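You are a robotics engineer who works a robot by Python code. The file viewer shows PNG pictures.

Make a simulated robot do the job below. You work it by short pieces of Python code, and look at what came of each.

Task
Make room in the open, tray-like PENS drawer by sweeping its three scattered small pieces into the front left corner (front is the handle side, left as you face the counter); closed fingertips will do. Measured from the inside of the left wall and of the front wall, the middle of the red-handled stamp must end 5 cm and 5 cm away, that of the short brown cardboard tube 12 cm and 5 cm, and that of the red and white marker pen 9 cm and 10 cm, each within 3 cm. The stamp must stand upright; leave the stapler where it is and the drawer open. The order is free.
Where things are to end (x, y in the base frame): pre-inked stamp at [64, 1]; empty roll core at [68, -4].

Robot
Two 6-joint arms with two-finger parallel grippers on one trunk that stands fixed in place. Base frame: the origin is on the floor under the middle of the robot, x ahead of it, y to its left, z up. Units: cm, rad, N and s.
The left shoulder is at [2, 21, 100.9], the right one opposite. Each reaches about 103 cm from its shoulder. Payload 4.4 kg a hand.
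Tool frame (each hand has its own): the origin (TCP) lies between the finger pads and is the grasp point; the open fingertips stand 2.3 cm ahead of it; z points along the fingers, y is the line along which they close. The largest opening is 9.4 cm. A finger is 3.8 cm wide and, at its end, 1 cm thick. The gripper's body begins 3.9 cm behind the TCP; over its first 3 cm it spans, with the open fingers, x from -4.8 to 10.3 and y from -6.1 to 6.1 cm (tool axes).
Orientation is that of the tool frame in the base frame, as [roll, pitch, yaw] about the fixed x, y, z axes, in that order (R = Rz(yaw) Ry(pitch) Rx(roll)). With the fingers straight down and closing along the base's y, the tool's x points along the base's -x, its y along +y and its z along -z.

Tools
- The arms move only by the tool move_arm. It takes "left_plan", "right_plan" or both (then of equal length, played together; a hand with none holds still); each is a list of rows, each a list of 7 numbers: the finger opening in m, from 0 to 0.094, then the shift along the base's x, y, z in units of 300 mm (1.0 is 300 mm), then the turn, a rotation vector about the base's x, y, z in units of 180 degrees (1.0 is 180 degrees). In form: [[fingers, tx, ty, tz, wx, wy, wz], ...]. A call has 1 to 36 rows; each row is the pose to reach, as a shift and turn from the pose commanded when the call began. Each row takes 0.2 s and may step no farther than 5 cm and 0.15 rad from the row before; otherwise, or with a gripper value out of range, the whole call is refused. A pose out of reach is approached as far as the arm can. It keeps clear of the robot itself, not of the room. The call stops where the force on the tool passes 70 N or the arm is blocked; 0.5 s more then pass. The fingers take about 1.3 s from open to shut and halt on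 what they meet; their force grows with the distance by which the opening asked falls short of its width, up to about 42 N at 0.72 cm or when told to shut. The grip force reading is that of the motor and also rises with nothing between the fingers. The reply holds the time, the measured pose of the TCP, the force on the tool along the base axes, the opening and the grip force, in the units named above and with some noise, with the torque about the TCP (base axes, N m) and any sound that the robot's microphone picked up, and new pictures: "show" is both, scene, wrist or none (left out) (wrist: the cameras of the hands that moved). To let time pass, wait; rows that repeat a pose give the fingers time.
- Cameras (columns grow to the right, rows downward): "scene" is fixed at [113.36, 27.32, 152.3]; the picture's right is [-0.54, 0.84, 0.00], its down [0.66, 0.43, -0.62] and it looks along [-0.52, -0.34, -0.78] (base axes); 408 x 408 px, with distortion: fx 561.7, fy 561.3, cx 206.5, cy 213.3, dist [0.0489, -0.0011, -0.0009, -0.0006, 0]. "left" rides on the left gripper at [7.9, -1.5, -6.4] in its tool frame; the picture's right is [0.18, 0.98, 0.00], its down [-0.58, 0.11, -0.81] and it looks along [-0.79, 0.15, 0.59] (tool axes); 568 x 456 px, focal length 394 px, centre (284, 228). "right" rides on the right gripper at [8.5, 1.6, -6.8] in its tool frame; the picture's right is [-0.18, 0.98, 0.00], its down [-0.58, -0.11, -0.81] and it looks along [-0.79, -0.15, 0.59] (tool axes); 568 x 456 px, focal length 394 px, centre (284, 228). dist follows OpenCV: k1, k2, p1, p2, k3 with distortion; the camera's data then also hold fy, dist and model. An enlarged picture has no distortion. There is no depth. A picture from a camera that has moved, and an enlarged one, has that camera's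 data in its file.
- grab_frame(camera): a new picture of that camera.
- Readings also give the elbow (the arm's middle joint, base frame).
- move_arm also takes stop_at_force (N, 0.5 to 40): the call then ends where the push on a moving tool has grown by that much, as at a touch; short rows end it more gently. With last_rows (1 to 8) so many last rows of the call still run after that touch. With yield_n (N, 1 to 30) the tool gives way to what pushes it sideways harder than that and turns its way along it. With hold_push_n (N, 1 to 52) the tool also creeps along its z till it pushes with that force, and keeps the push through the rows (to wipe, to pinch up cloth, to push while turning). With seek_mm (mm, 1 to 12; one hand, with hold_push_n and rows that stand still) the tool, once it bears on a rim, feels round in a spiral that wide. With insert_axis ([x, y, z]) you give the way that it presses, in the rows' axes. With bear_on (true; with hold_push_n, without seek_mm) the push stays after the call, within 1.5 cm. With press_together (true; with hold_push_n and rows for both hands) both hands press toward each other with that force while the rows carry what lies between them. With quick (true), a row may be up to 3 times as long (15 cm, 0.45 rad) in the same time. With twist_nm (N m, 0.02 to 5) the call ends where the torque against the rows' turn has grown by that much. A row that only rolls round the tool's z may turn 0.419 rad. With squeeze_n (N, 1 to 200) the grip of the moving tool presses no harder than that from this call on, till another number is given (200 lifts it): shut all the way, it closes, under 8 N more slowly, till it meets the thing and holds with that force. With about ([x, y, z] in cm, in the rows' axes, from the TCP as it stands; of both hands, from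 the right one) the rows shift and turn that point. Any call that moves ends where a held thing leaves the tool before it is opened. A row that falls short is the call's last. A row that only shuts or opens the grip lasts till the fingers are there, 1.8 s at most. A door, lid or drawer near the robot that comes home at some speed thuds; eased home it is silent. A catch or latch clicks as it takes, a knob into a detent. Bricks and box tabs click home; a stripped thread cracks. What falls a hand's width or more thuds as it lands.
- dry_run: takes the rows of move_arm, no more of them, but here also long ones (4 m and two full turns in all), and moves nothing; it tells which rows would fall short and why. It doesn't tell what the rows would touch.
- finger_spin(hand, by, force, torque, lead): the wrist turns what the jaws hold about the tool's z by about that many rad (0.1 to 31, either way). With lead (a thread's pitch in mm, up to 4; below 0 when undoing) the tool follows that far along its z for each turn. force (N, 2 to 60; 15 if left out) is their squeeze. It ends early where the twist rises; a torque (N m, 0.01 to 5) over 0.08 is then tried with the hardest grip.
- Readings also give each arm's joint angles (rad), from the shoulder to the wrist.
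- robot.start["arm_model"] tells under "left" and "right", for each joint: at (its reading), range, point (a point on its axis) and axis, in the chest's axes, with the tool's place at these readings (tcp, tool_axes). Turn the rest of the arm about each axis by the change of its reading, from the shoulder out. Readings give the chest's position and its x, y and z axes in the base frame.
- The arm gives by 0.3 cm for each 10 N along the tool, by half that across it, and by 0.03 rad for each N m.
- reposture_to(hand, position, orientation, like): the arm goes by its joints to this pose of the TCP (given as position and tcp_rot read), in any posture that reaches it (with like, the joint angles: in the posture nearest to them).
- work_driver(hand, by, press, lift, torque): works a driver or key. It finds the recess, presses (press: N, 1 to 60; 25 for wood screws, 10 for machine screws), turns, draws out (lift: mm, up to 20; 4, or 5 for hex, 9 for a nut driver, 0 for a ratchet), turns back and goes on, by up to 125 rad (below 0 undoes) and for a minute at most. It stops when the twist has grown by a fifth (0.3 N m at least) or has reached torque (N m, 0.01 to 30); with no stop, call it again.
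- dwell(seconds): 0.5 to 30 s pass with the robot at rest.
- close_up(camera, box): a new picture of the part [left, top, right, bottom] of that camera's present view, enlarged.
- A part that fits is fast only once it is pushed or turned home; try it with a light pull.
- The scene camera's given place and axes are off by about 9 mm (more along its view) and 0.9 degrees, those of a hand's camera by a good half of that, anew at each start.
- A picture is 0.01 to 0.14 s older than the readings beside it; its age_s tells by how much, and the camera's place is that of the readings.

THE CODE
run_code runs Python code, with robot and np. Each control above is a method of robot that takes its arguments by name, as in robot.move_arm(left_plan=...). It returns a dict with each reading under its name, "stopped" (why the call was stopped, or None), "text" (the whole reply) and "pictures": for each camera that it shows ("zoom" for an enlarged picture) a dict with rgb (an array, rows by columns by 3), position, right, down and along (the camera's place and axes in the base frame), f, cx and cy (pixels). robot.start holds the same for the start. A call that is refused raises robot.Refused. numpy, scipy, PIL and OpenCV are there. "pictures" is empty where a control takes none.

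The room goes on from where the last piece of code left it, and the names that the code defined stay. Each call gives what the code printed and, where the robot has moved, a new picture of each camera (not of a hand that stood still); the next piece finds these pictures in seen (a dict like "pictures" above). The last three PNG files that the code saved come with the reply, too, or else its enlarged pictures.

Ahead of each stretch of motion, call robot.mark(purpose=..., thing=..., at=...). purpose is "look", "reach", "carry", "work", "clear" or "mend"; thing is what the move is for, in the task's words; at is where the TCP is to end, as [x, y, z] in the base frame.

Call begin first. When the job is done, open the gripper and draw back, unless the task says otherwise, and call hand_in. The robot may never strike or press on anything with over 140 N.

Request:
begin()

```text
The code runs in /workdir/runs/start0.
clock: 0.0
left_position: [58.63, 30.65, 95.83]
left_tcp_rot: [-3.141, 0.001, -3.141]
left_wrist_force: [-0.2, 0.4, 0.2]
left_ft_torque: [0.0, -0.03, -0.01]
left_gripper_width: 9.41
left_grip_force: 0.1
left_joint angles: [-0.024, 0.52, 0.0, 1.918, -0.51, 0.78, 0.403]
left_elbow: [28.88, 33.38, 137.03]
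right_position: [56.24, -26.99, 92.66]
right_tcp_rot: [3.142, 0.001, -3.141]
right_wrist_force: [-0.5, 0.0, -0.5]
right_ft_torque: [0.01, -0.02, -0.02]
right_gripper_width: 9.4
right_grip_force: 0.0
right_joint angles: [-0.066, 0.538, 0.0, 2.04, -0.581, 0.672, 0.545]
right_elbow: [29.45, -32.3, 137.23]
chest position: [0.1, -0.03, 100.94]
chest axes: [[1.0, 0.0, 0.0], [0.0, 1.0, 0.0], [0.0, 0.0, 1.0]]
at 0 s; pictures: scene, right, left
```

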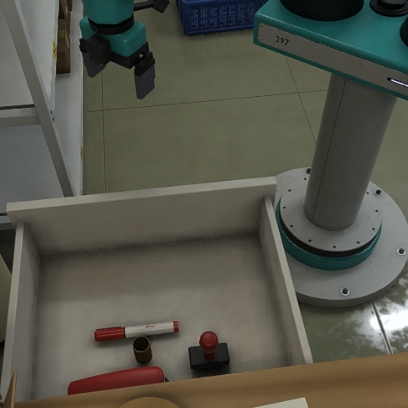

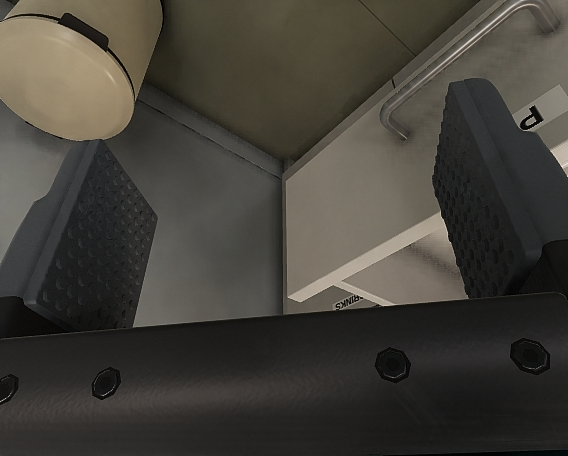

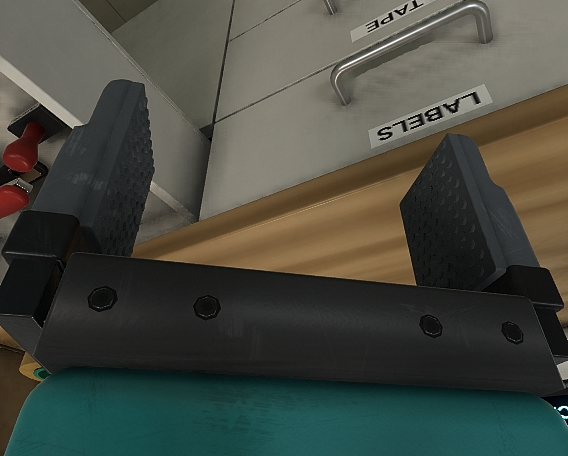

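```python
import numpy as np, cv2
from PIL import Image
print(robot.start.keys())
for k,v in robot.start['pictures'].items():
    print(k,{a:b for a,b in v.items() if a!='rgb'})
print(robot.start['arm_model'])
z1=robot.close_up(camera='scene',box=[0,150,330,408])
print(z1['text'])
print({a:(b if a!='rgb' else b.shape) for a,b in z1['pictures']['zoom'].items()})
z2=robot.close_up(camera='scene',box=[60,280,250,408])
```

```text
dict_keys(['stopped', 'text', 'clock', 'left_position', 'left_tcp_rot', 'left_wrist_force', 'left_ft_torque', 'left_gripper_width', 'left_grip_force', 'left_joint angles', 'left_elbow', 'right_position', 'right_tcp_rot', 'right_wrist_force', 'right_ft_torque', 'right_gripper_width', 'right_grip_force', 'right_joint angles', 'right_elbow', 'chest position', 'chest axes', 'pictures', 'arm_model'])
scene {'position': array([113.36,  27.32, 152.3 ]), 'right': array([-0.5443,  0.8389,  0.    ]), 'down': array([ 0.6582,  0.427 , -0.62  ]), 'along': array([-0.5201, -0.3374, -0.7846]), 'f': 561.7, 'cx': 206.5, 'cy': 213.3, 'fy': 561.3, 'dist': array([ 0.0489, -0.0011, -0.0009, -0.0006,  0.    ]), 'model': 'radial', 'age_s': 0.034}
right {'position': array([ 47.77, -25.46,  99.46]), 'right': array([0.1835, 0.983 , 0.    ]), 'down': array([ 0.5822, -0.1087,  0.8057]), 'along': array([ 0.7921, -0.1479, -0.5923]), 'f': 393.9, 'cx': 284.0, 'cy': 228.0, 'age_s': 0.04}
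left {'position': array([ 50.81,  29.24, 102.26]), 'right': array([-0.184 ,  0.9829,  0.0011]), 'down': array([0.5824, 0.1081, 0.8057]), 'along': array([ 0.7918,  0.149 , -0.5923]), 'f': 393.9, 'cx': 284.0, 'cy': 228.0, 'age_s': 0.039}
{'left': {'at': [-0.02374, 0.51976, 0.0, 1.91759, -0.50894, 0.77999, 0.40265], 'range': [[-2.25147, 2.25147], [-1.46608, 2.05949], [0.0, 0.0], [0.03491, 2.56563], [-2.86234, 2.86234], [-2.00713, 2.00713], [-3.00197, 3.00197]], 'point': [[2.0, 14.84, -16.77], [2.0, 20.96, 0.0], [8.97, 24.98, 11.49], [28.78, 33.58, 36.43], [39.58, 31.16, 30.52], [58.64, 30.71, 12.62], [58.64, 30.71, 5.62]], 'axis': [[0.0, 0.3429, 0.9394], [0.0237, 0.9391, -0.3428], [0.0, 0.0, 0.0], [0.0237, 0.9391, -0.3428], [-0.6472, 0.2757, 0.7107], [0.3919, 0.92, -0.0001], [-0.0001, 0.0001, 1.0]], 'slides': [False, False, False, False, False, False, False], 'tcp': [58.65, 30.71, -5.08], 'tool_axes': [[-1.0, 0.0, -0.0001], [0.0, 1.0, -0.0001], [0.0001, -0.0001, -1.0]]}, 'right': {'at': [-0.06562, 0.53756, 0.0, 2.04116, -0.58154, 0.6723, 0.54507], 'range': [[-2.25147, 2.25147], [-1.46608, 2.05949], [0.0, 0.0], [0.03491, 2.56563], [-2.86234, 2.86234], [-2.00713, 2.00713], [-3.00197, 3.00197]], 'point': [[2.0, -14.84, -16.77], [2.0, -20.96, 0.0], [9.17, -24.65, 11.48], [29.4, -32.32, 36.38], [39.18, -29.03, 29.24], [56.25, -26.94, 9.53], [56.25, -26.94, 2.53]], 'axis': [[0.0, 0.3429, -0.9394], [-0.0656, 0.9373, 0.3422], [0.0, 0.0, 0.0], [-0.0656, 0.9373, 0.3422], [0.5325, 0.3229, -0.7824], [-0.5184, 0.8552, 0.0001], [-0.0001, 0.0, -1.0]], 'slides': [False, False, False, False, False, False, False], 'tcp': [56.25, -26.94, -8.17], 'tool_axes': [[-1.0, 0.0001, 0.0001], [0.0001, 1.0, 0.0], [-0.0001, 0.0, -1.0]]}}
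1.24 times; it has an f, cx and cy of its own
{'position': array([113.36,  27.32, 152.3 ]), 'right': array([-0.5443,  0.8389,  0.    ]), 'down': array([ 0.6582,  0.427 , -0.62  ]), 'along': array([-0.5201, -0.3374, -0.7846]), 'f': 698.4, 'cx': 254.7, 'cy': 143.6, 'age_s': 0.034, 'rgb': (408, 408, 3)}
at 0 s; pictures: 002_zoom.png, 003_zoom.png
```

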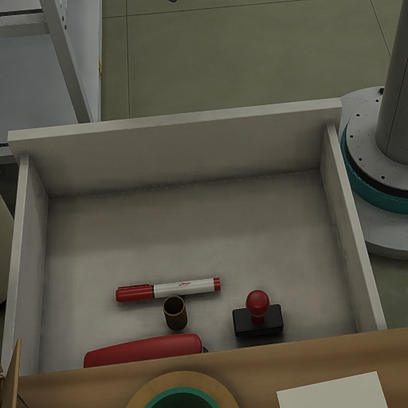

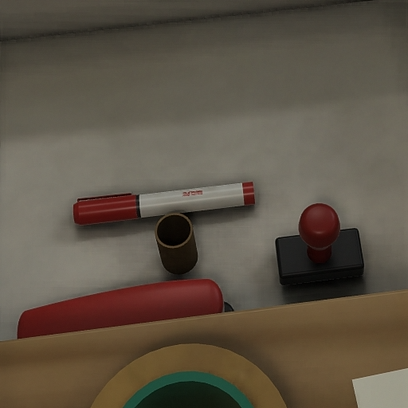

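```python
def ray(p,u,v):
    x=(u-p['cx'])/p['f']; y=(v-p['cy'])/p.get('fy',p['f'])
    if 'dist' in p and p['dist'] is not None:
        K=np.array([[p['f'],0,p['cx']],[0,p.get('fy',p['f']),p['cy']],[0,0,1]])
        x,y=cv2.undistortPoints(np.array([[[u,v]]],float),K,np.array(p['dist']))[0,0]
    d=x*np.array(p['right'])+y*np.array(p['down'])+np.array(p['along'])
    return np.array(p['position'],float),d/np.linalg.norm(d)
def onz(p,u,v,z):
    o,d=ray(p,u,v); return o+d*(z-o[2])/d[2]
def proj(p,X):
    r=np.array(X,float)-p['position']
    x=r@p['right']/(r@p['along']); y=r@p['down']/(r@p['along'])
    if 'dist' in p and p['dist'] is not None:
        k1,k2,p1,p2,k3=p['dist']; r2=x*x+y*y
        s=1+k1*r2+k2*r2*r2
        x,y=x*s+2*p1*x*y+p2*(r2+2*x*x), y*s+p1*(r2+2*y*y)+2*p2*x*y
    return np.array([p['cx']+p['f']*x,p['cy']+p.get('fy',p['f'])*y])
def tri(*rs):
    A=np.zeros((3,3));b=np.zeros(3)
    for o,d in rs:
        M=np.eye(3)-np.outer(d,d);A+=M;b+=M@o
    X=np.linalg.solve(A,b)
    return X,[float(np.linalg.norm(np.cross(X-o,d))) for o,d in rs]
def zoom(cam,box):
    return robot.close_up(camera=cam,box=box)['pictures']['zoom']
def save(p,name,s=2,gam=0.75,grid=None):
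    im=p['rgb'] if isinstance(p,dict) else p
    im=(255*(im/255.)**gam).astype(np.uint8)
    im=cv2.resize(im,None,fx=s,fy=s,interpolation=cv2.INTER_CUBIC)
    Image.fromarray(im).save(name)
S0=robot.start['pictures']
zA=zoom('scene',[0,180,100,280]); save(zA,'zA.png')
zB=zoom('scene',[220,160,320,260]); save(zB,'zB.png')
zC=zoom('right',[260,150,480,326]); save(zC,'zC.png')
for z in (zA,zB,zC): print(z['rgb'].shape,z['f'],z['cx'],z['cy'])
```

```text
(408, 408, 3) 2295.6 840.0 135.7
(408, 408, 3) 2289.9 -54.4 217.3
(456, 568, 3) 1017.1 62.0 202.2
at 0 s; pictures: zA.png, zB.png, zC.png
```

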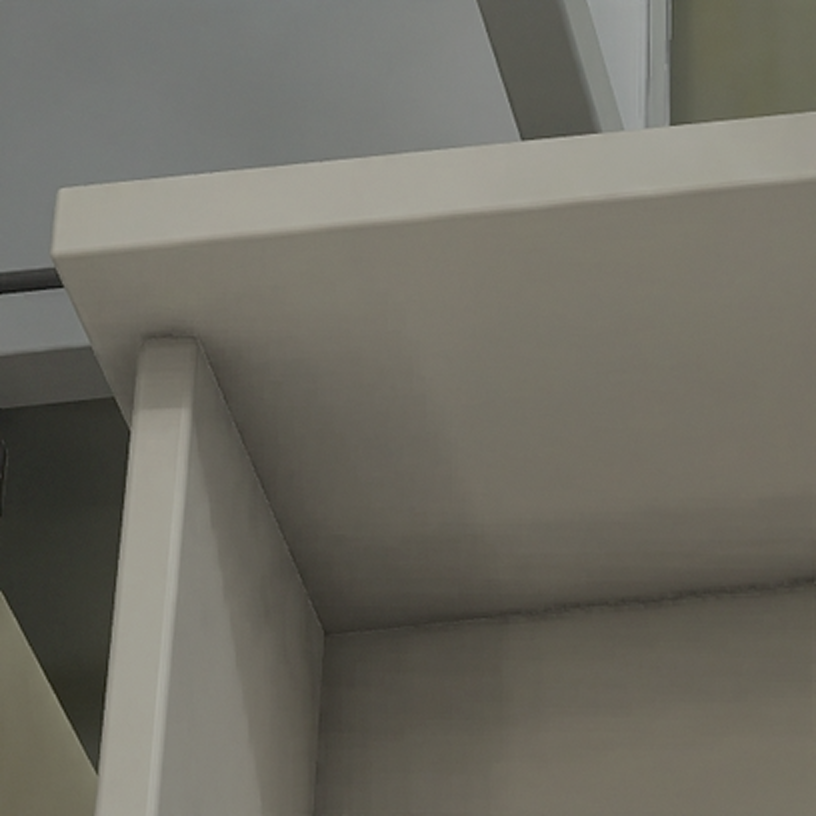

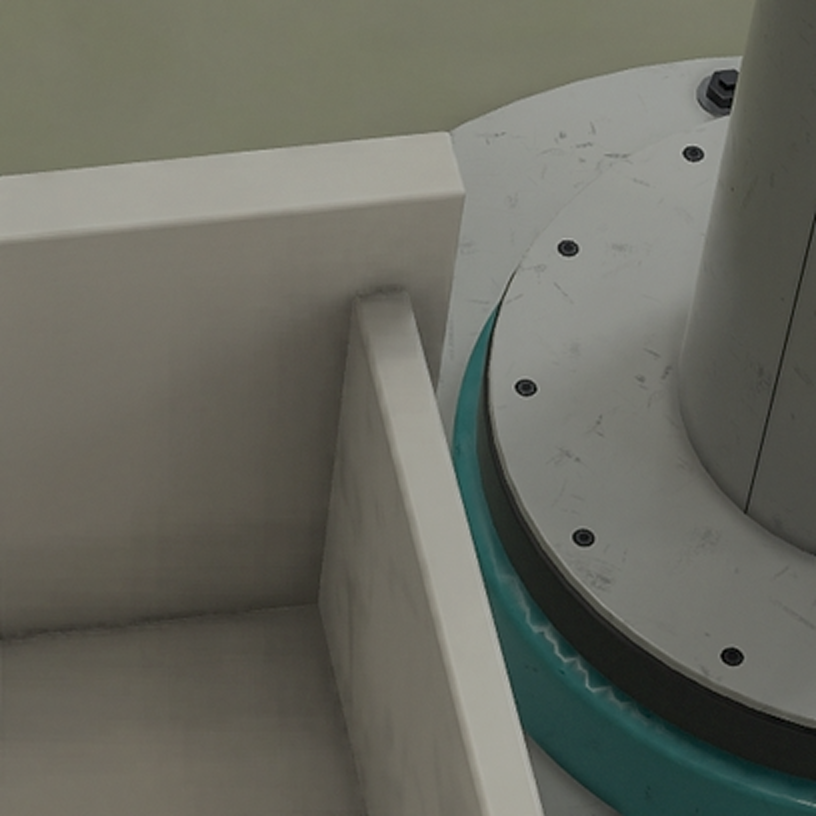

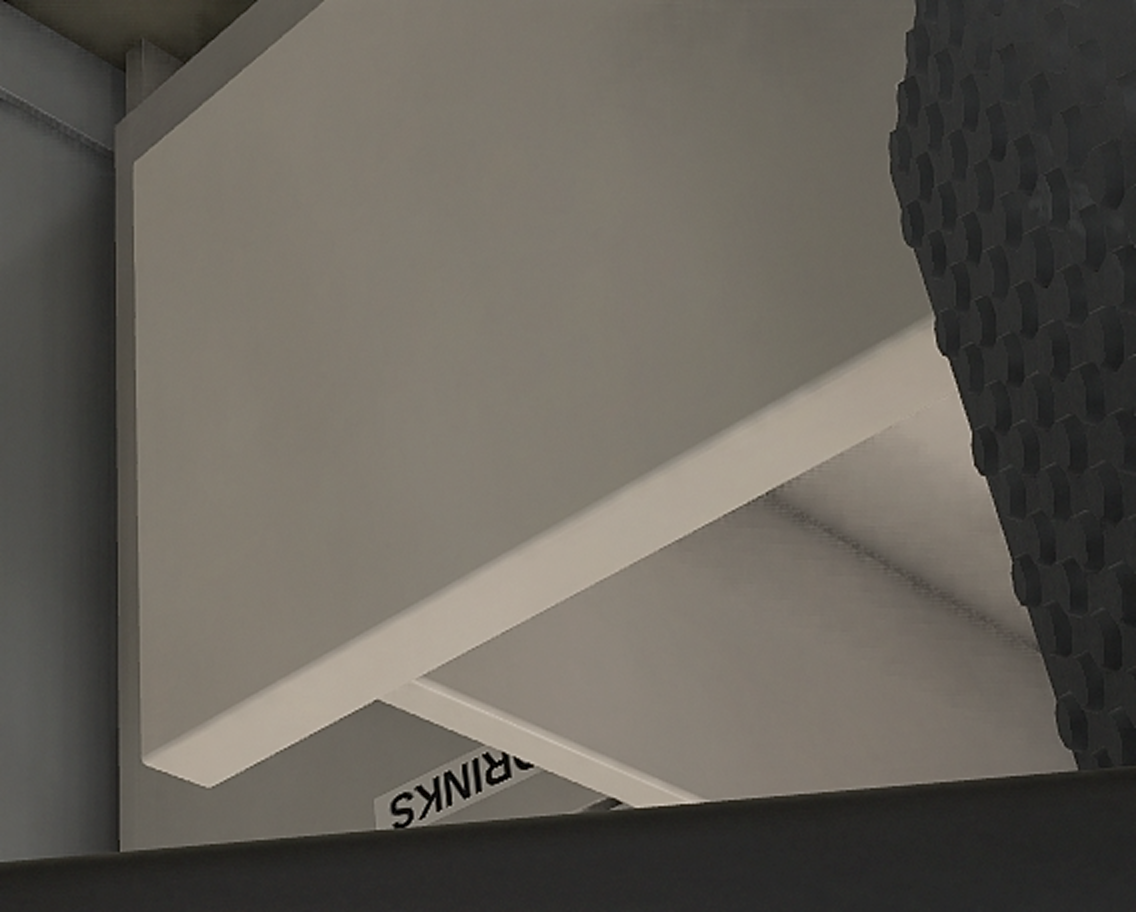

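```python
Xo,e=tri(ray(zA,30,94),ray(zC,71.5,381));print(Xo,e)
Xi,e=tri(ray(zA,26,128),ray(zC,105,393.5));print(Xi,e)
zD=zoom('left',[0,90,180,234]); save(zD,'zD.png')
zE=zoom('scene',[170,310,250,390]); save(zE,'zE.png')
zF=zoom('scene',[85,300,190,405]); save(zF,'zF.png')
```

```text
[ 82.37977114 -31.36785216  81.89196858] [0.2448626476015693, 0.24486264760156934]
[ 83.7039134  -30.27143722  81.87390489] [0.2563359343640481, 0.25633593436405133]
at 0 s; pictures: zD.png, zE.png, zF.png
```

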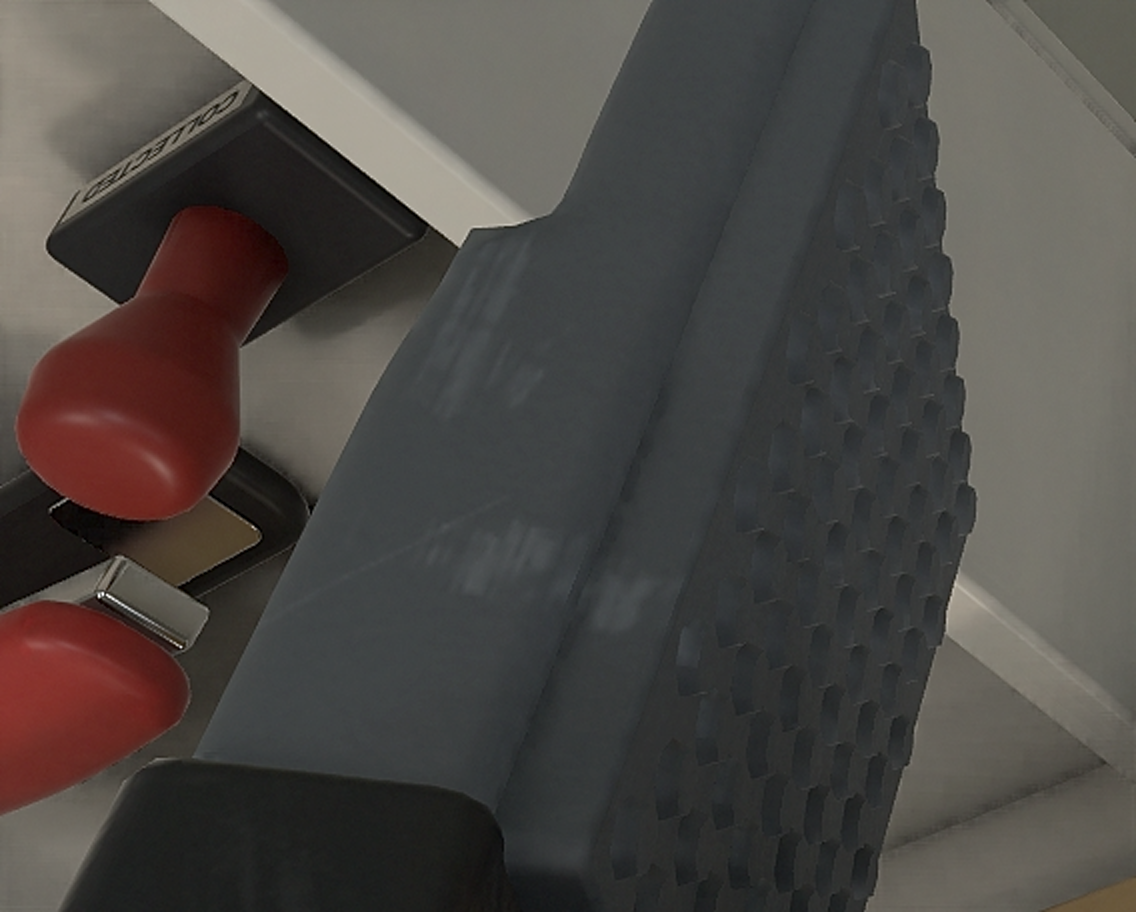

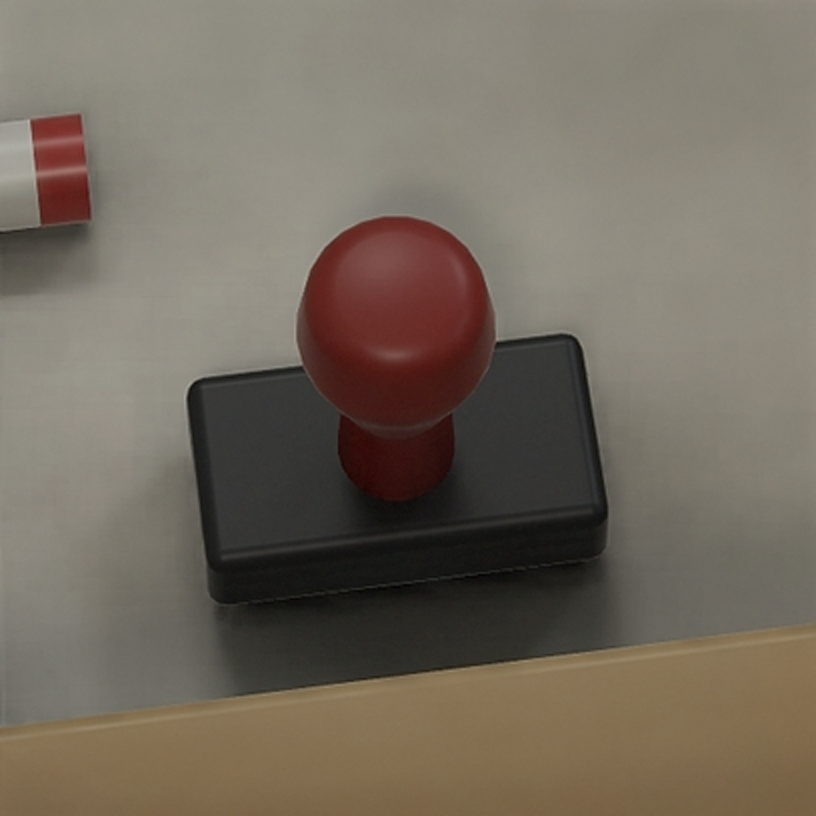

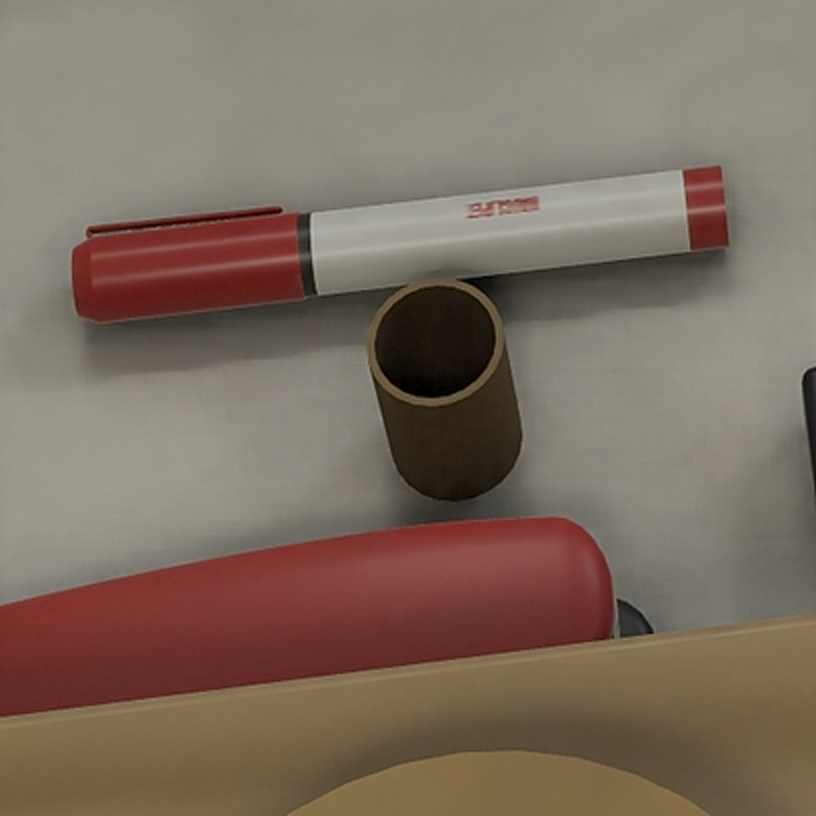

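```python
for a,b in [((574,338),(262,113)),((603,516),(421,230)),((193,382),(50,246))]:
    print(tri(ray(zE,a[0]/2,a[1]/2),ray(zD,b[0]/2,b[1]/2)))
print('knob',tri(ray(zE,396/2,320/2),ray(zD,128/2,425/2)))
zt=81.9
A=onz(zA,26,128,zt);B=onz(zB,232,96,zt);print(A,B,np.linalg.norm(A-B),np.degrees(np.arctan2(*(B-A)[[1,0]])))
Ao=onz(zA,30,94,zt);Bo=onz(zB,224.5,66,zt);print(Ao,Bo,np.degrees(np.arctan2(*(Bo-Ao)[[1,0]])))
uu=(A-B)/np.linalg.norm(A-B); vv=np.array([-uu[1],uu[0],0]);print(uu,vv)
def onplane(p,u,v,P0,n):
    o,d=ray(p,u,v);return o+d*((P0-o)@n)/(d@n)
for nm,p,u,v in [('floorR',zA,325,633),('wallR in',zA,197,338),('wallR out',zA,143,340),('floorL',zB,318,603),('wallL in',zB,357,295),('wallL out',zB,408,290)]:
    X=onplane(p,u/2,v/2,B,vv);print(nm,X,(X-B)@uu)
zG=zoom('scene',[250,300,408,408]); save(zG,'zG.png')
zH=zoom('left',[130,80,568,300]); save(zH,'zH.png')
save(S0['scene'],'s0.png',s=2.5)
```

```text
(array([79.11259242,  9.3935739 , 69.61156322]), [0.7459321220296606, 0.7459321220296687])
(array([81.24683123, 11.23232245, 69.45290539]), [0.7072017538463247, 0.7072017538463311])
(array([82.88822841,  4.83276174, 69.31413883]), [0.8219730166540598, 0.8219730166540528])
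knob (array([82.09094519,  8.00817124, 73.82927291]), [0.7661278736903455, 0.7661278736903518])
[ 83.73396198 -29.92508906  81.9       ] [55.0138381   3.43088469 81.9       ] 44.016661623418855 130.72907286348956
[ 82.40838654 -31.04748465  81.9       ] [53.72895264  2.38023359 81.9       ] 130.62806488093676
[ 0.65248301 -0.75780335  0.        ] [0.75780335 0.65248301 0.        ]
floorR [ 82.33033596 -28.29489719  68.2321309 ] 41.865454624855886
wallR in [ 82.39992722 -28.3757215   78.90019581] 41.97211067329422
wallR out [ 83.07700517 -29.16208978  79.01665867] 43.00980505263982
floorL [56.32326206  1.91010047 68.05292779] 2.0068322664684723
wallL in [56.31060394  1.92480179 78.94793532] 1.9874323515246743
wallL out [55.60065347  2.7493487  78.93598368] 0.8993573142757669
at 0 s; pictures: zG.png, zH.png, s0.png
```

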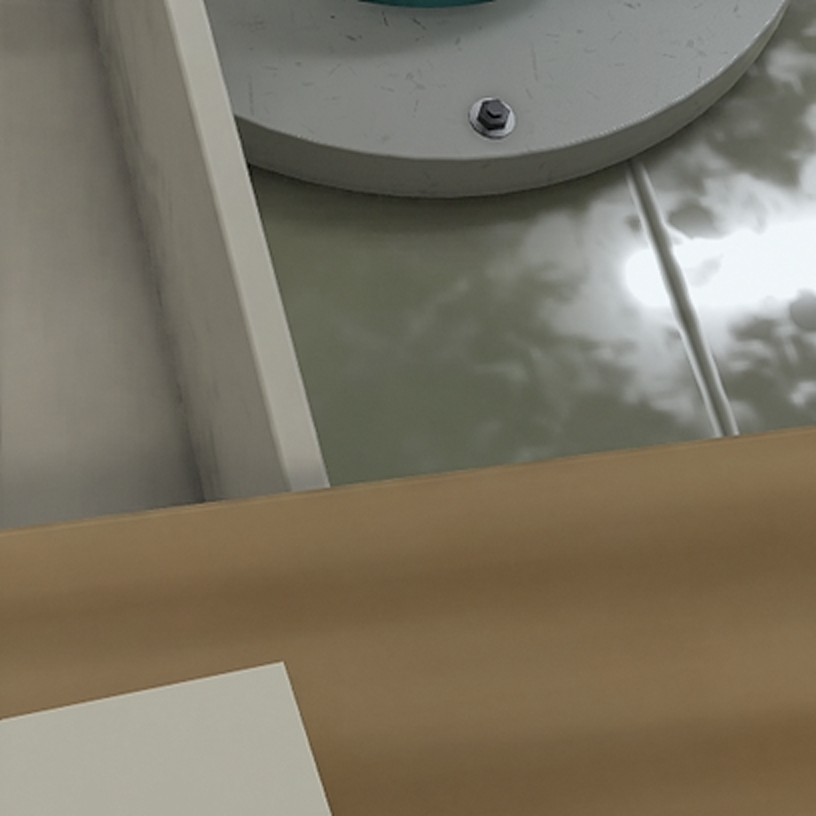

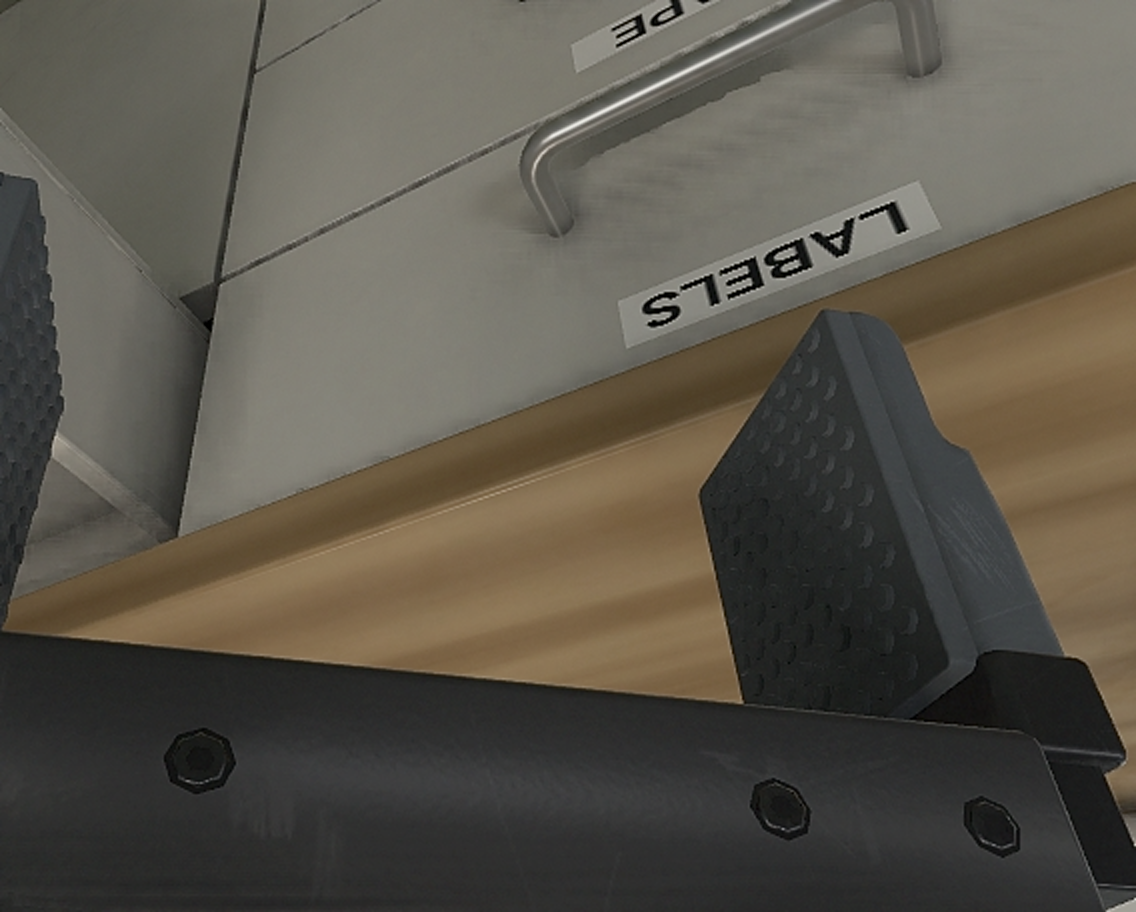

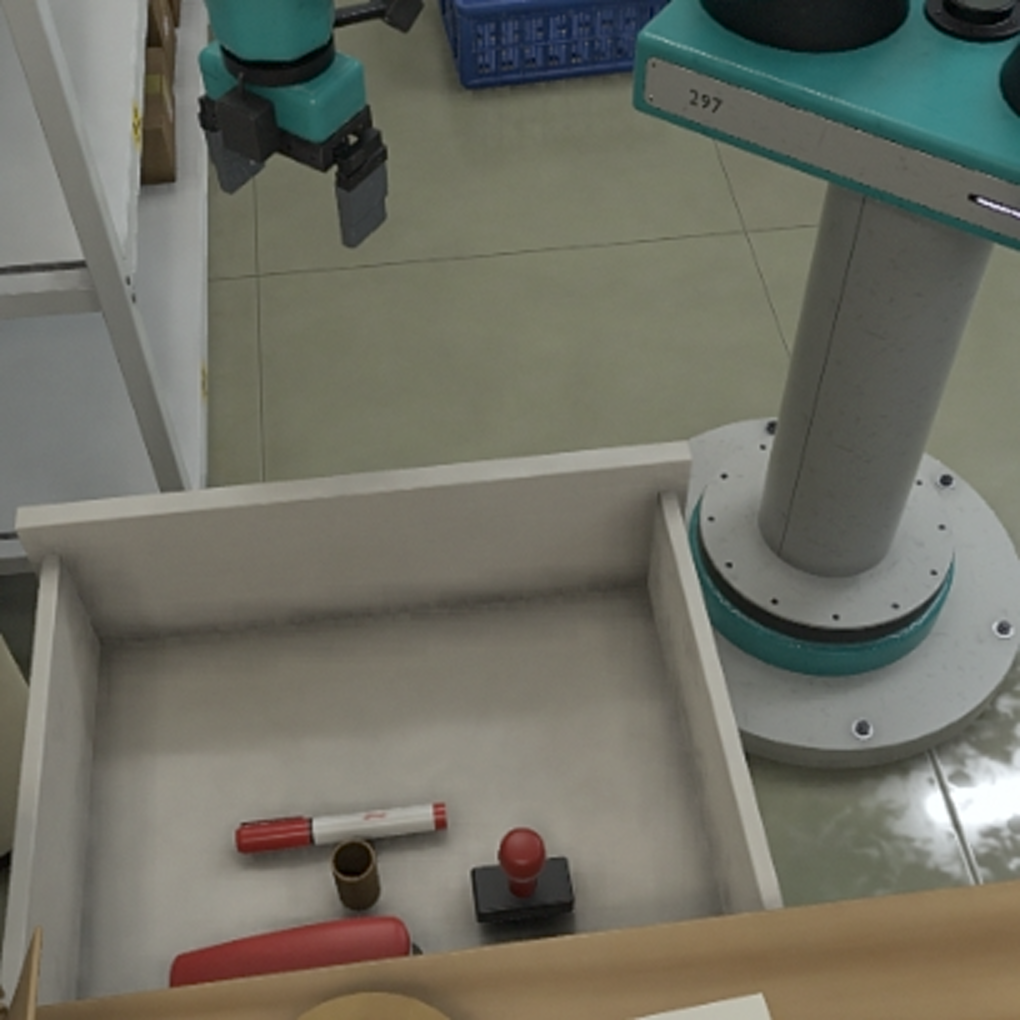

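```python
O=np.array([56.32,1.91,0]); zf=68.0
def D(X): return np.round([(X-O)@uu,(X-O)@vv,X[2]],2)
def W(u,v,z): return O+u*uu+v*vv+np.array([0,0,z])
for nm,p,u,v,z in [('st FL',zE,578,333,69.6),('st FR',zE,187,380,69.6),('st BL',zE,608,520,69.6),('st BR',zE,208,568,69.6),('st BR bot',zE,212,605,68),('st BL bot',zE,606,558,68),
  ('pen cap',zF,73,282,68.9),('pen end',zF,726,206,68.9),('pen f',zF,500,191,68.9),('pen b',zF,508,273,68.9),('tube bot c',zF,457,440,68),('tube bot back',zF,461,500,68),('tube bot L',zF,523,432,68),
  ('tube top',zF,436,342,72),('tube top',zF,436,342,73),('tube top',zF,436,342,74),('tube top L',zF,504,338,73),('tube top R',zF,367,346,73),
  ('stapler nose',zF,612,590,73),('stapler f',zF,520,517,73),('stapler f',zF,200,565,72),('stapler base',zF,655,632,69),('stapler base',zF,620,600,69)]:
    print(nm,D(onz(p,u/2,v/2,z)))
# counter edge: line parallel to uu seen from scene and left
def lineuv(r1,r2):
    M=[];b=[]
    for o,d in (r1,r2):
        o2=np.array([(o-O)@vv,o[2]]);d2=np.array([d@vv,d[2]]);n=np.array([-d2[1],d2[0]]);M.append(n);b.append(n@o2)
    return np.linalg.solve(M,b)
print('counter top edge',lineuv(ray(zG,300/2,491/2),ray(zH,450/2,505/2)))
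for z in (82,83): print('lower edge',D(onz(zH,450/2,430/2,z)))
print('face',D(onz(zH,218/2,280/2,66.5)))
zI=zoom('scene',[60,0,190,110]); save(zI,'zI.png',s=2.4)
zJ=zoom('scene',[0,300,170,408]); save(zJ,'zJ.png')
save(S0['left'],'l0.png')
```

```text
st FL [ 9.49 21.38 69.6 ]
st FR [15.61 21.34 69.6 ]
st BL [ 9.52 24.47 69.6 ]
st BR [15.65 24.41 69.6 ]
st BR bot [15.61 24.33 68.  ]
st BL bot [ 9.49 24.4  68.  ]
pen cap [30.33 17.07 68.9 ]
pen end [16.75 17.17 68.9 ]
pen f [21.42 16.18 68.9 ]
pen b [21.39 18.08 68.9 ]
tube bot c [22.73 21.2  68.  ]
tube bot back [22.74 22.5  68.  ]
tube bot L [21.38 21.21 68.  ]
tube top [22.78 20.92 72.  ]
tube top [22.72 21.4  73.  ]
tube top [22.66 21.89 74.  ]
tube top L [21.4 21.5 73. ]
tube top R [24.06 21.31 73.  ]
stapler nose [19.76 26.88 73.  ]
stapler f [21.37 25.2  73.  ]
stapler f [27.54 24.9  72.  ]
stapler base [19.09 26.18 69.  ]
stapler base [19.71 25.44 69.  ]
counter top edge [32.72920826 84.99023176]
lower edge [-14.78  33.01  82.  ]
lower edge [-15.25  32.06  83.  ]
face [-3.21 34.46 66.5 ]
at 0 s; pictures: zI.png, zJ.png, l0.png
```

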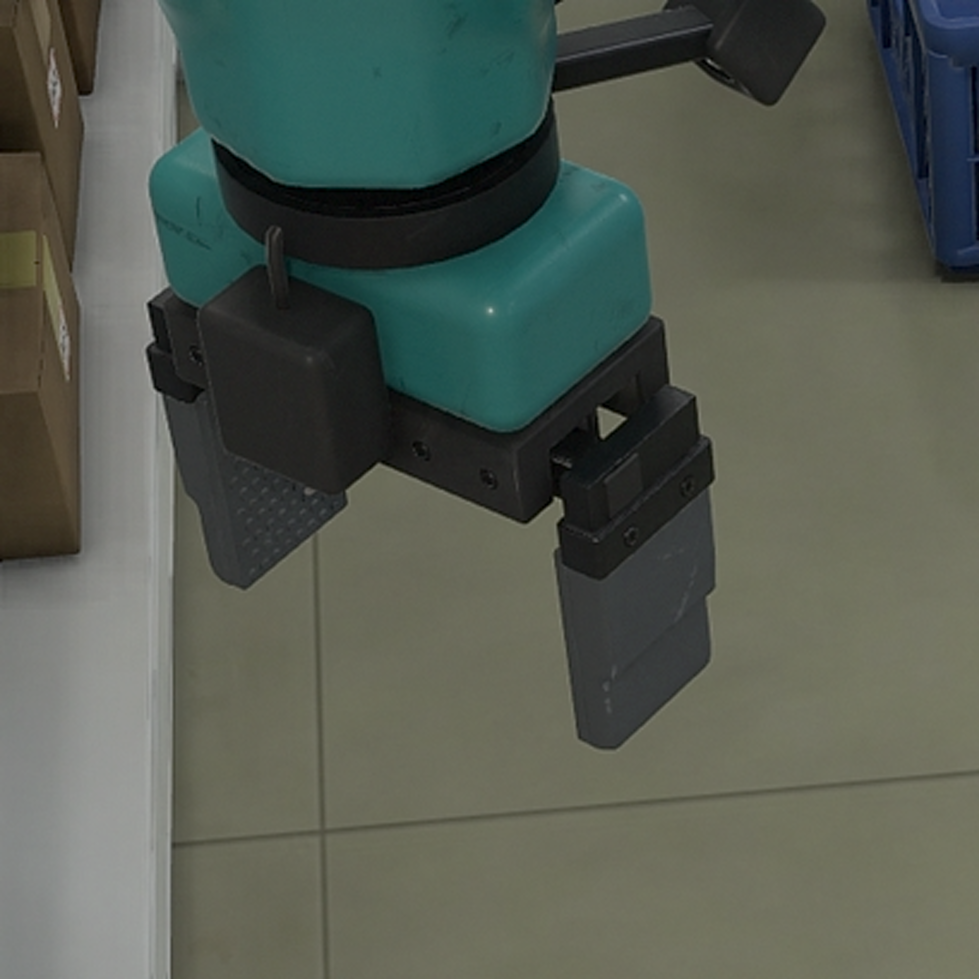

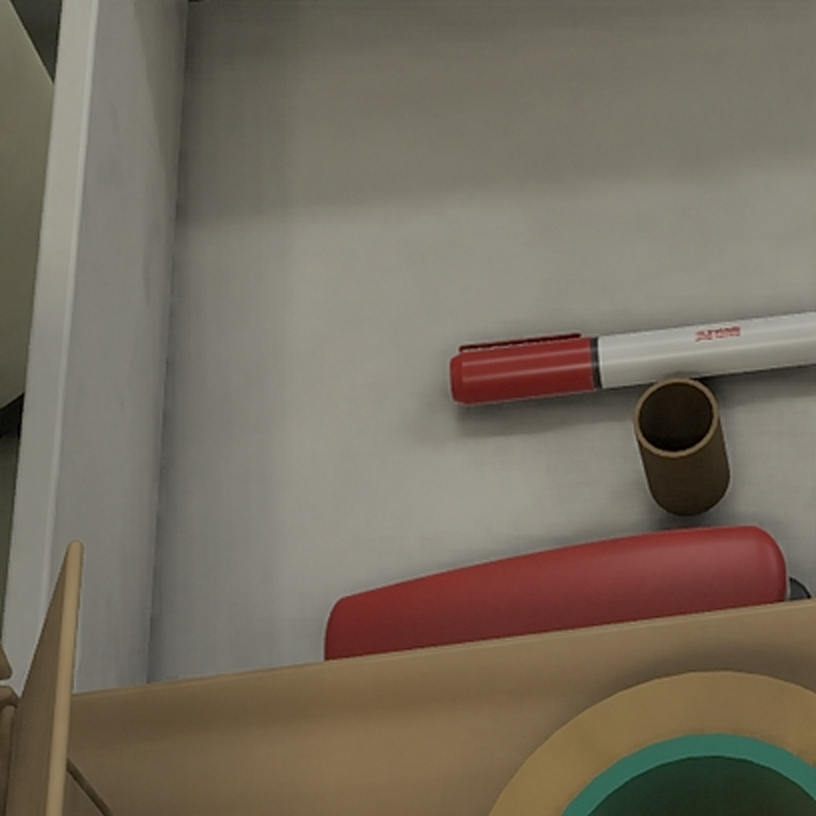

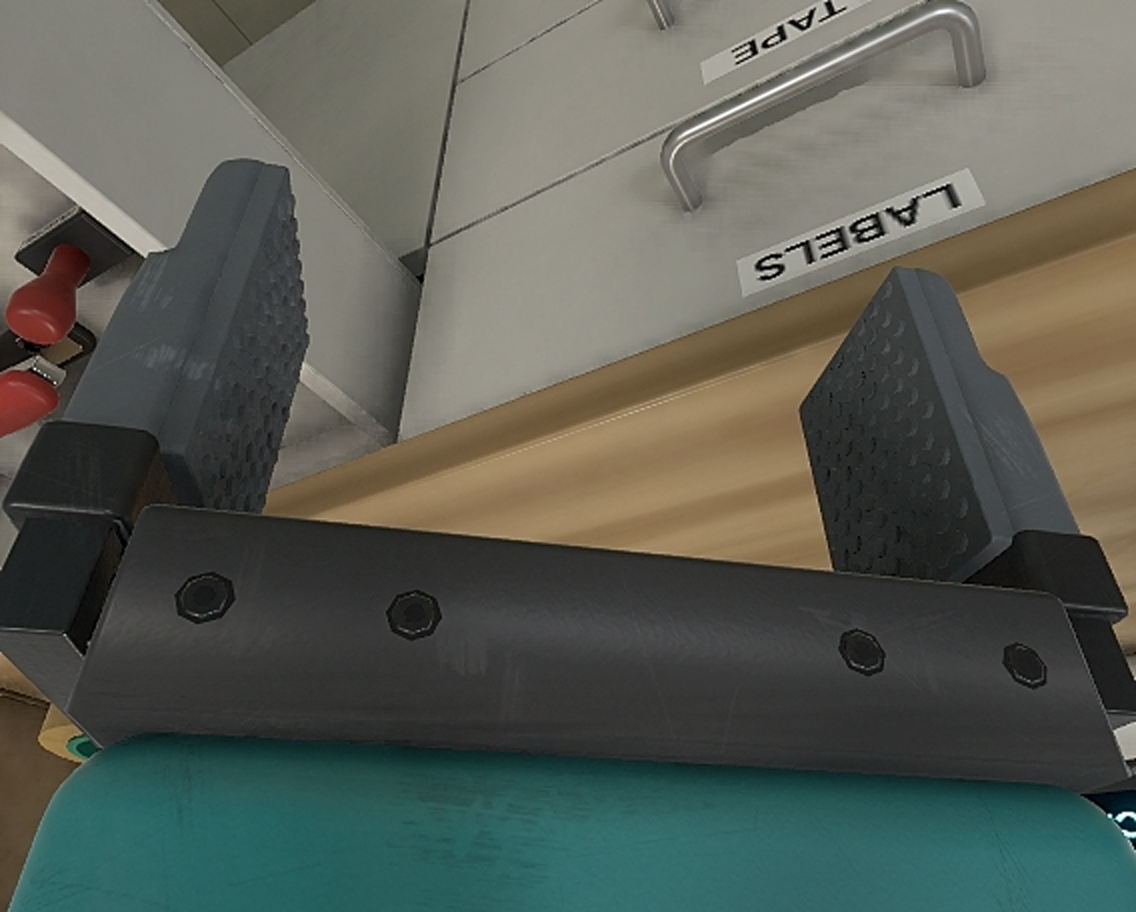

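```python
from scipy.spatial.transform import Rotation as Rot
def Rof(rpy): return Rot.from_euler('xyz',rpy).as_matrix()
st=robot.start
PL=np.array(st['left_position']);RL=Rof(st['left_tcp_rot']);PR=np.array(st['right_position']);RR=Rof(st['right_tcp_rot'])
def toolpt(p,u,v,P,R,ax,val):
    o,d=ray(p,u,v);o=R.T@(o-P);d=R.T@d
    return np.round(o+d*(val-o[ax])/d[ax],2)
L=S0['left']
for nm,u,v in [('tip in',288,167),('tip out',222,162),('tip out2',212,170),('step lo',175,248),('step hi',147,254),('plate top out',65,418),('holder out lo',46,422),('holder in lo',157,432),('holder out hi',3,505),
   ('R tip in',895,268),('R tip out',940,272),('R step lo',985,365),('R step hi',1008,375),('R plate top',1080,533),('R holder',1098,540)]:
    print(nm,toolpt(L,u/2,v/2,PL,RL,0,1.9))
print('pad far corner',toolpt(L,800/2,410/2,PL,RL,1,4.7),toolpt(L,895/2,268/2,PL,RL,1,4.7),toolpt(L,992/2,540/2,PL,RL,1,4.7))
print('pad far corner',toolpt(L,308/2,335/2,PL,RL,1,-4.7),toolpt(L,288/2,167/2,PL,RL,1,-4.7))
print('rail',toolpt(L,147/2,505/2,PL,RL,2,-3.9),toolpt(L,1060/2,597/2,PL,RL,2,-3.9))
for x in (2.0,2.3,2.6): print('rail top',toolpt(L,68/2,715/2,PL,RL,0,x),toolpt(L,1128/2,780/2,PL,RL,0,x),'teal',toolpt(L,600/2,752/2,PL,RL,0,x),toolpt(L,20/2,880/2,PL,RL,0,x))
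s=2.4
for nm,u,v,ax,val in [('tip -x',612,749,1,5.7),('tip +x',709,662,1,5.7),('step +x',714,590,1,6.0),('rail corner',526,523,2,-3.9),('rail top corner',520,432,1,4.4),('rail top +x',663,318,1,4.4),('teal +x low',650,312,1,4.5),('teal +x top',640,195,1,4.5),('teal -x top',492,312,1,4.5),
  ('box low +y',335,495,0,-4.8),('box low -y',222,440,0,-4.8),('box top +y',325,362,0,-4.8),('box top -y',198,312,0,-4.8),('cable',275,228,0,-4.0),('ring near',380,268,2,-8.5),('ring L',215,170,2,-8.5),('ring R',560,165,2,-8.5),('cam low',770,105,1,2.6),('cam far',826,20,1,2.6)]:
    print(nm,toolpt(zI,u/s,v/s,PR,RR,ax,val))
zK=zoom('right',[0,120,260,340]); save(zK,'zK.png',gam=0.55)
zL=zoom('right',[380,60,568,320]); save(zL,'zL.png',gam=0.55)
```

```text
tip in [ 1.9  -3.62  1.75]
tip out [ 1.9  -4.33  1.65]
tip out2 [ 1.9  -4.39  1.47]
step lo [ 1.9  -4.41  0.11]
step hi [ 1.9  -4.64 -0.04]
plate top out [ 1.9  -4.66 -2.18]
holder out lo [ 1.9  -4.79 -2.25]
holder in lo [ 1.9  -3.91 -2.23]
holder out hi [ 1.9  -4.8  -3.08]
R tip in [1.9  4.05 1.62]
R tip out [1.9  4.71 1.68]
R step lo [1.9  4.79 0.03]
R step hi [ 1.9   5.05 -0.09]
R plate top [ 1.9   5.07 -2.27]
R holder [ 1.9   5.25 -2.34]
pad far corner [-2.13  4.7   2.6 ] [1.19 4.7  2.58] [ 1.13  4.7  -1.95]
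pad far corner [-5.25 -4.7   5.86] [-1.   -4.7   5.76]
rail [ 3.5  -3.13 -3.9 ] [ 3.39  3.02 -3.9 ]
rail top [ 2.   -3.73 -4.69] [ 2.    4.35 -4.76] teal [ 2.   -0.08 -4.75] [ 2.   -3.66 -5.68]
rail top [ 2.3  -3.61 -4.78] [ 2.3   4.05 -4.84] teal [ 2.3  -0.15 -4.84] [ 2.3  -3.54 -5.72]
rail top [ 2.6  -3.49 -4.87] [ 2.6   3.75 -4.93] teal [ 2.6  -0.22 -4.93] [ 2.6  -3.43 -5.76]
tip -x [-1.99  5.7   1.9 ]
tip +x [1.6  5.7  1.95]
step +x [ 1.63  6.   -0.15]
rail corner [-2.43  4.44 -3.9 ]
rail top corner [-2.22  4.4  -6.03]
rail top +x [ 2.68  4.4  -5.91]
teal +x low [ 2.16  4.5  -6.4 ]
teal +x top [ 2.2   4.5  -9.17]
teal -x top [-2.7   4.5  -9.22]
box low +y [-4.8   1.42 -4.87]
box low -y [-4.8  -1.59 -5.02]
box top +y [-4.8   1.77 -8.24]
box top -y [-4.8  -1.57 -8.15]
cable [ -4.     0.21 -10.3 ]
ring near [-1.98  0.94 -8.5 ]
ring L [-1.14 -4.15 -8.5 ]
ring R [ 2.94  1.78 -8.5 ]
cam low [ 9.17  2.6  -6.9 ]
cam far [11.38  2.6  -7.82]
at 0 s; pictures: zK.png, zL.png
```

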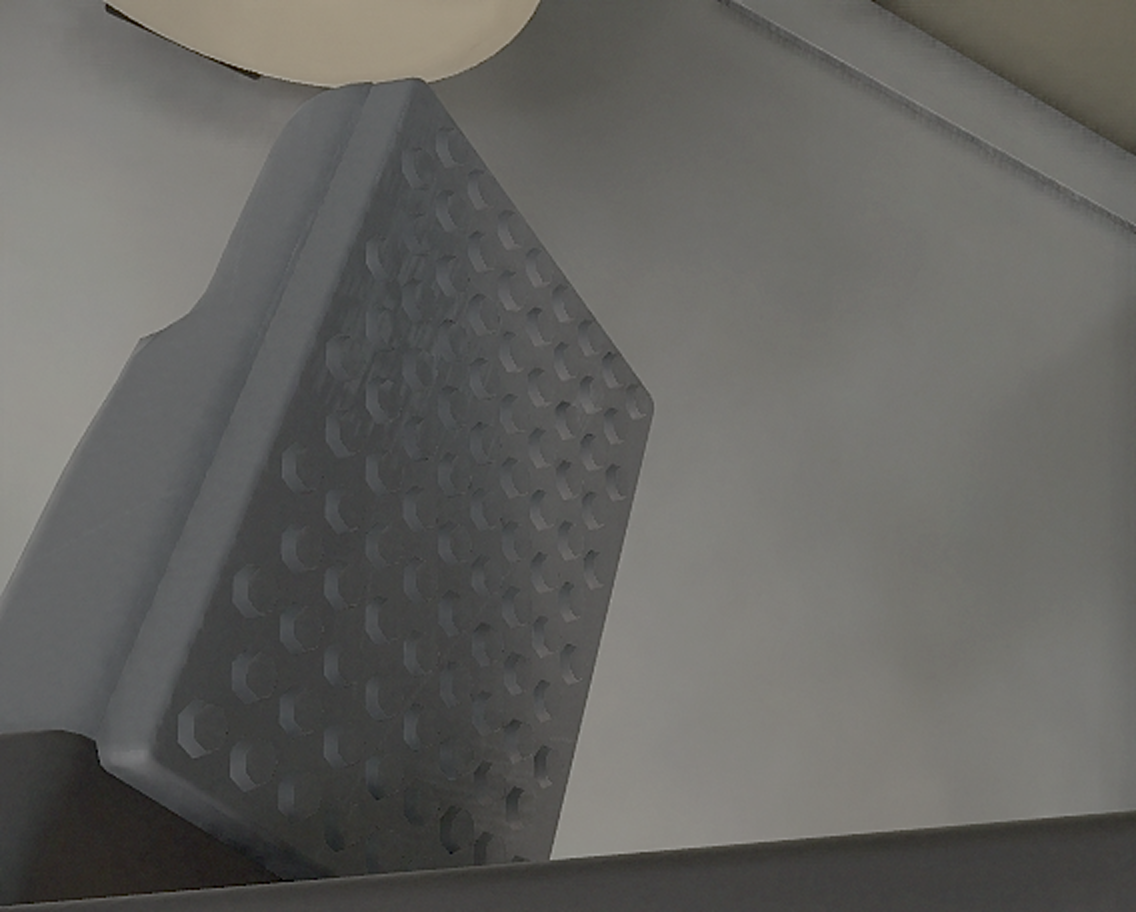

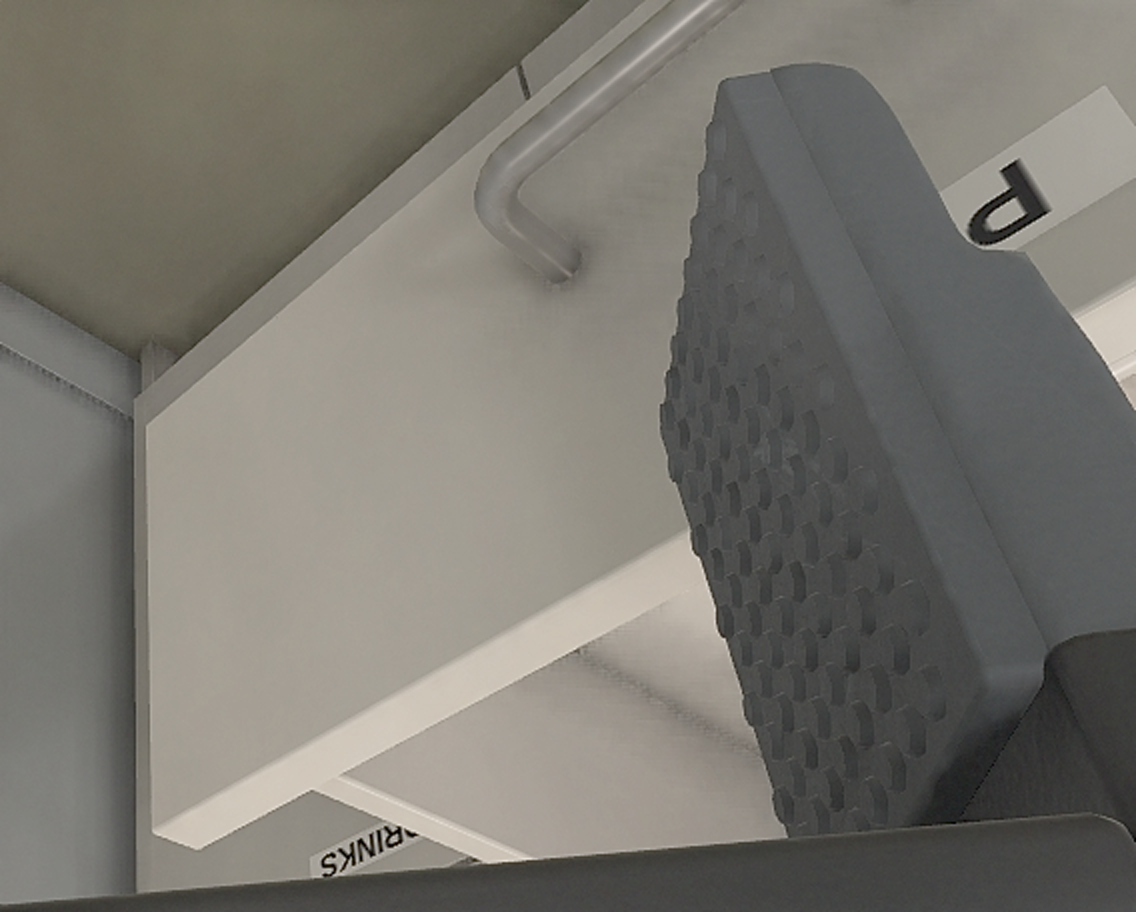

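```python
zM=zoom('left',[0,60,300,330]); save(zM,'zM.png',gam=0.55)
zN=zoom('left',[300,110,568,360]); save(zN,'zN.png',gam=0.55)
save(S0['right'],'r0.png',gam=0.55)
```

```text
at 0 s; pictures: zM.png, zN.png, r0.png
```

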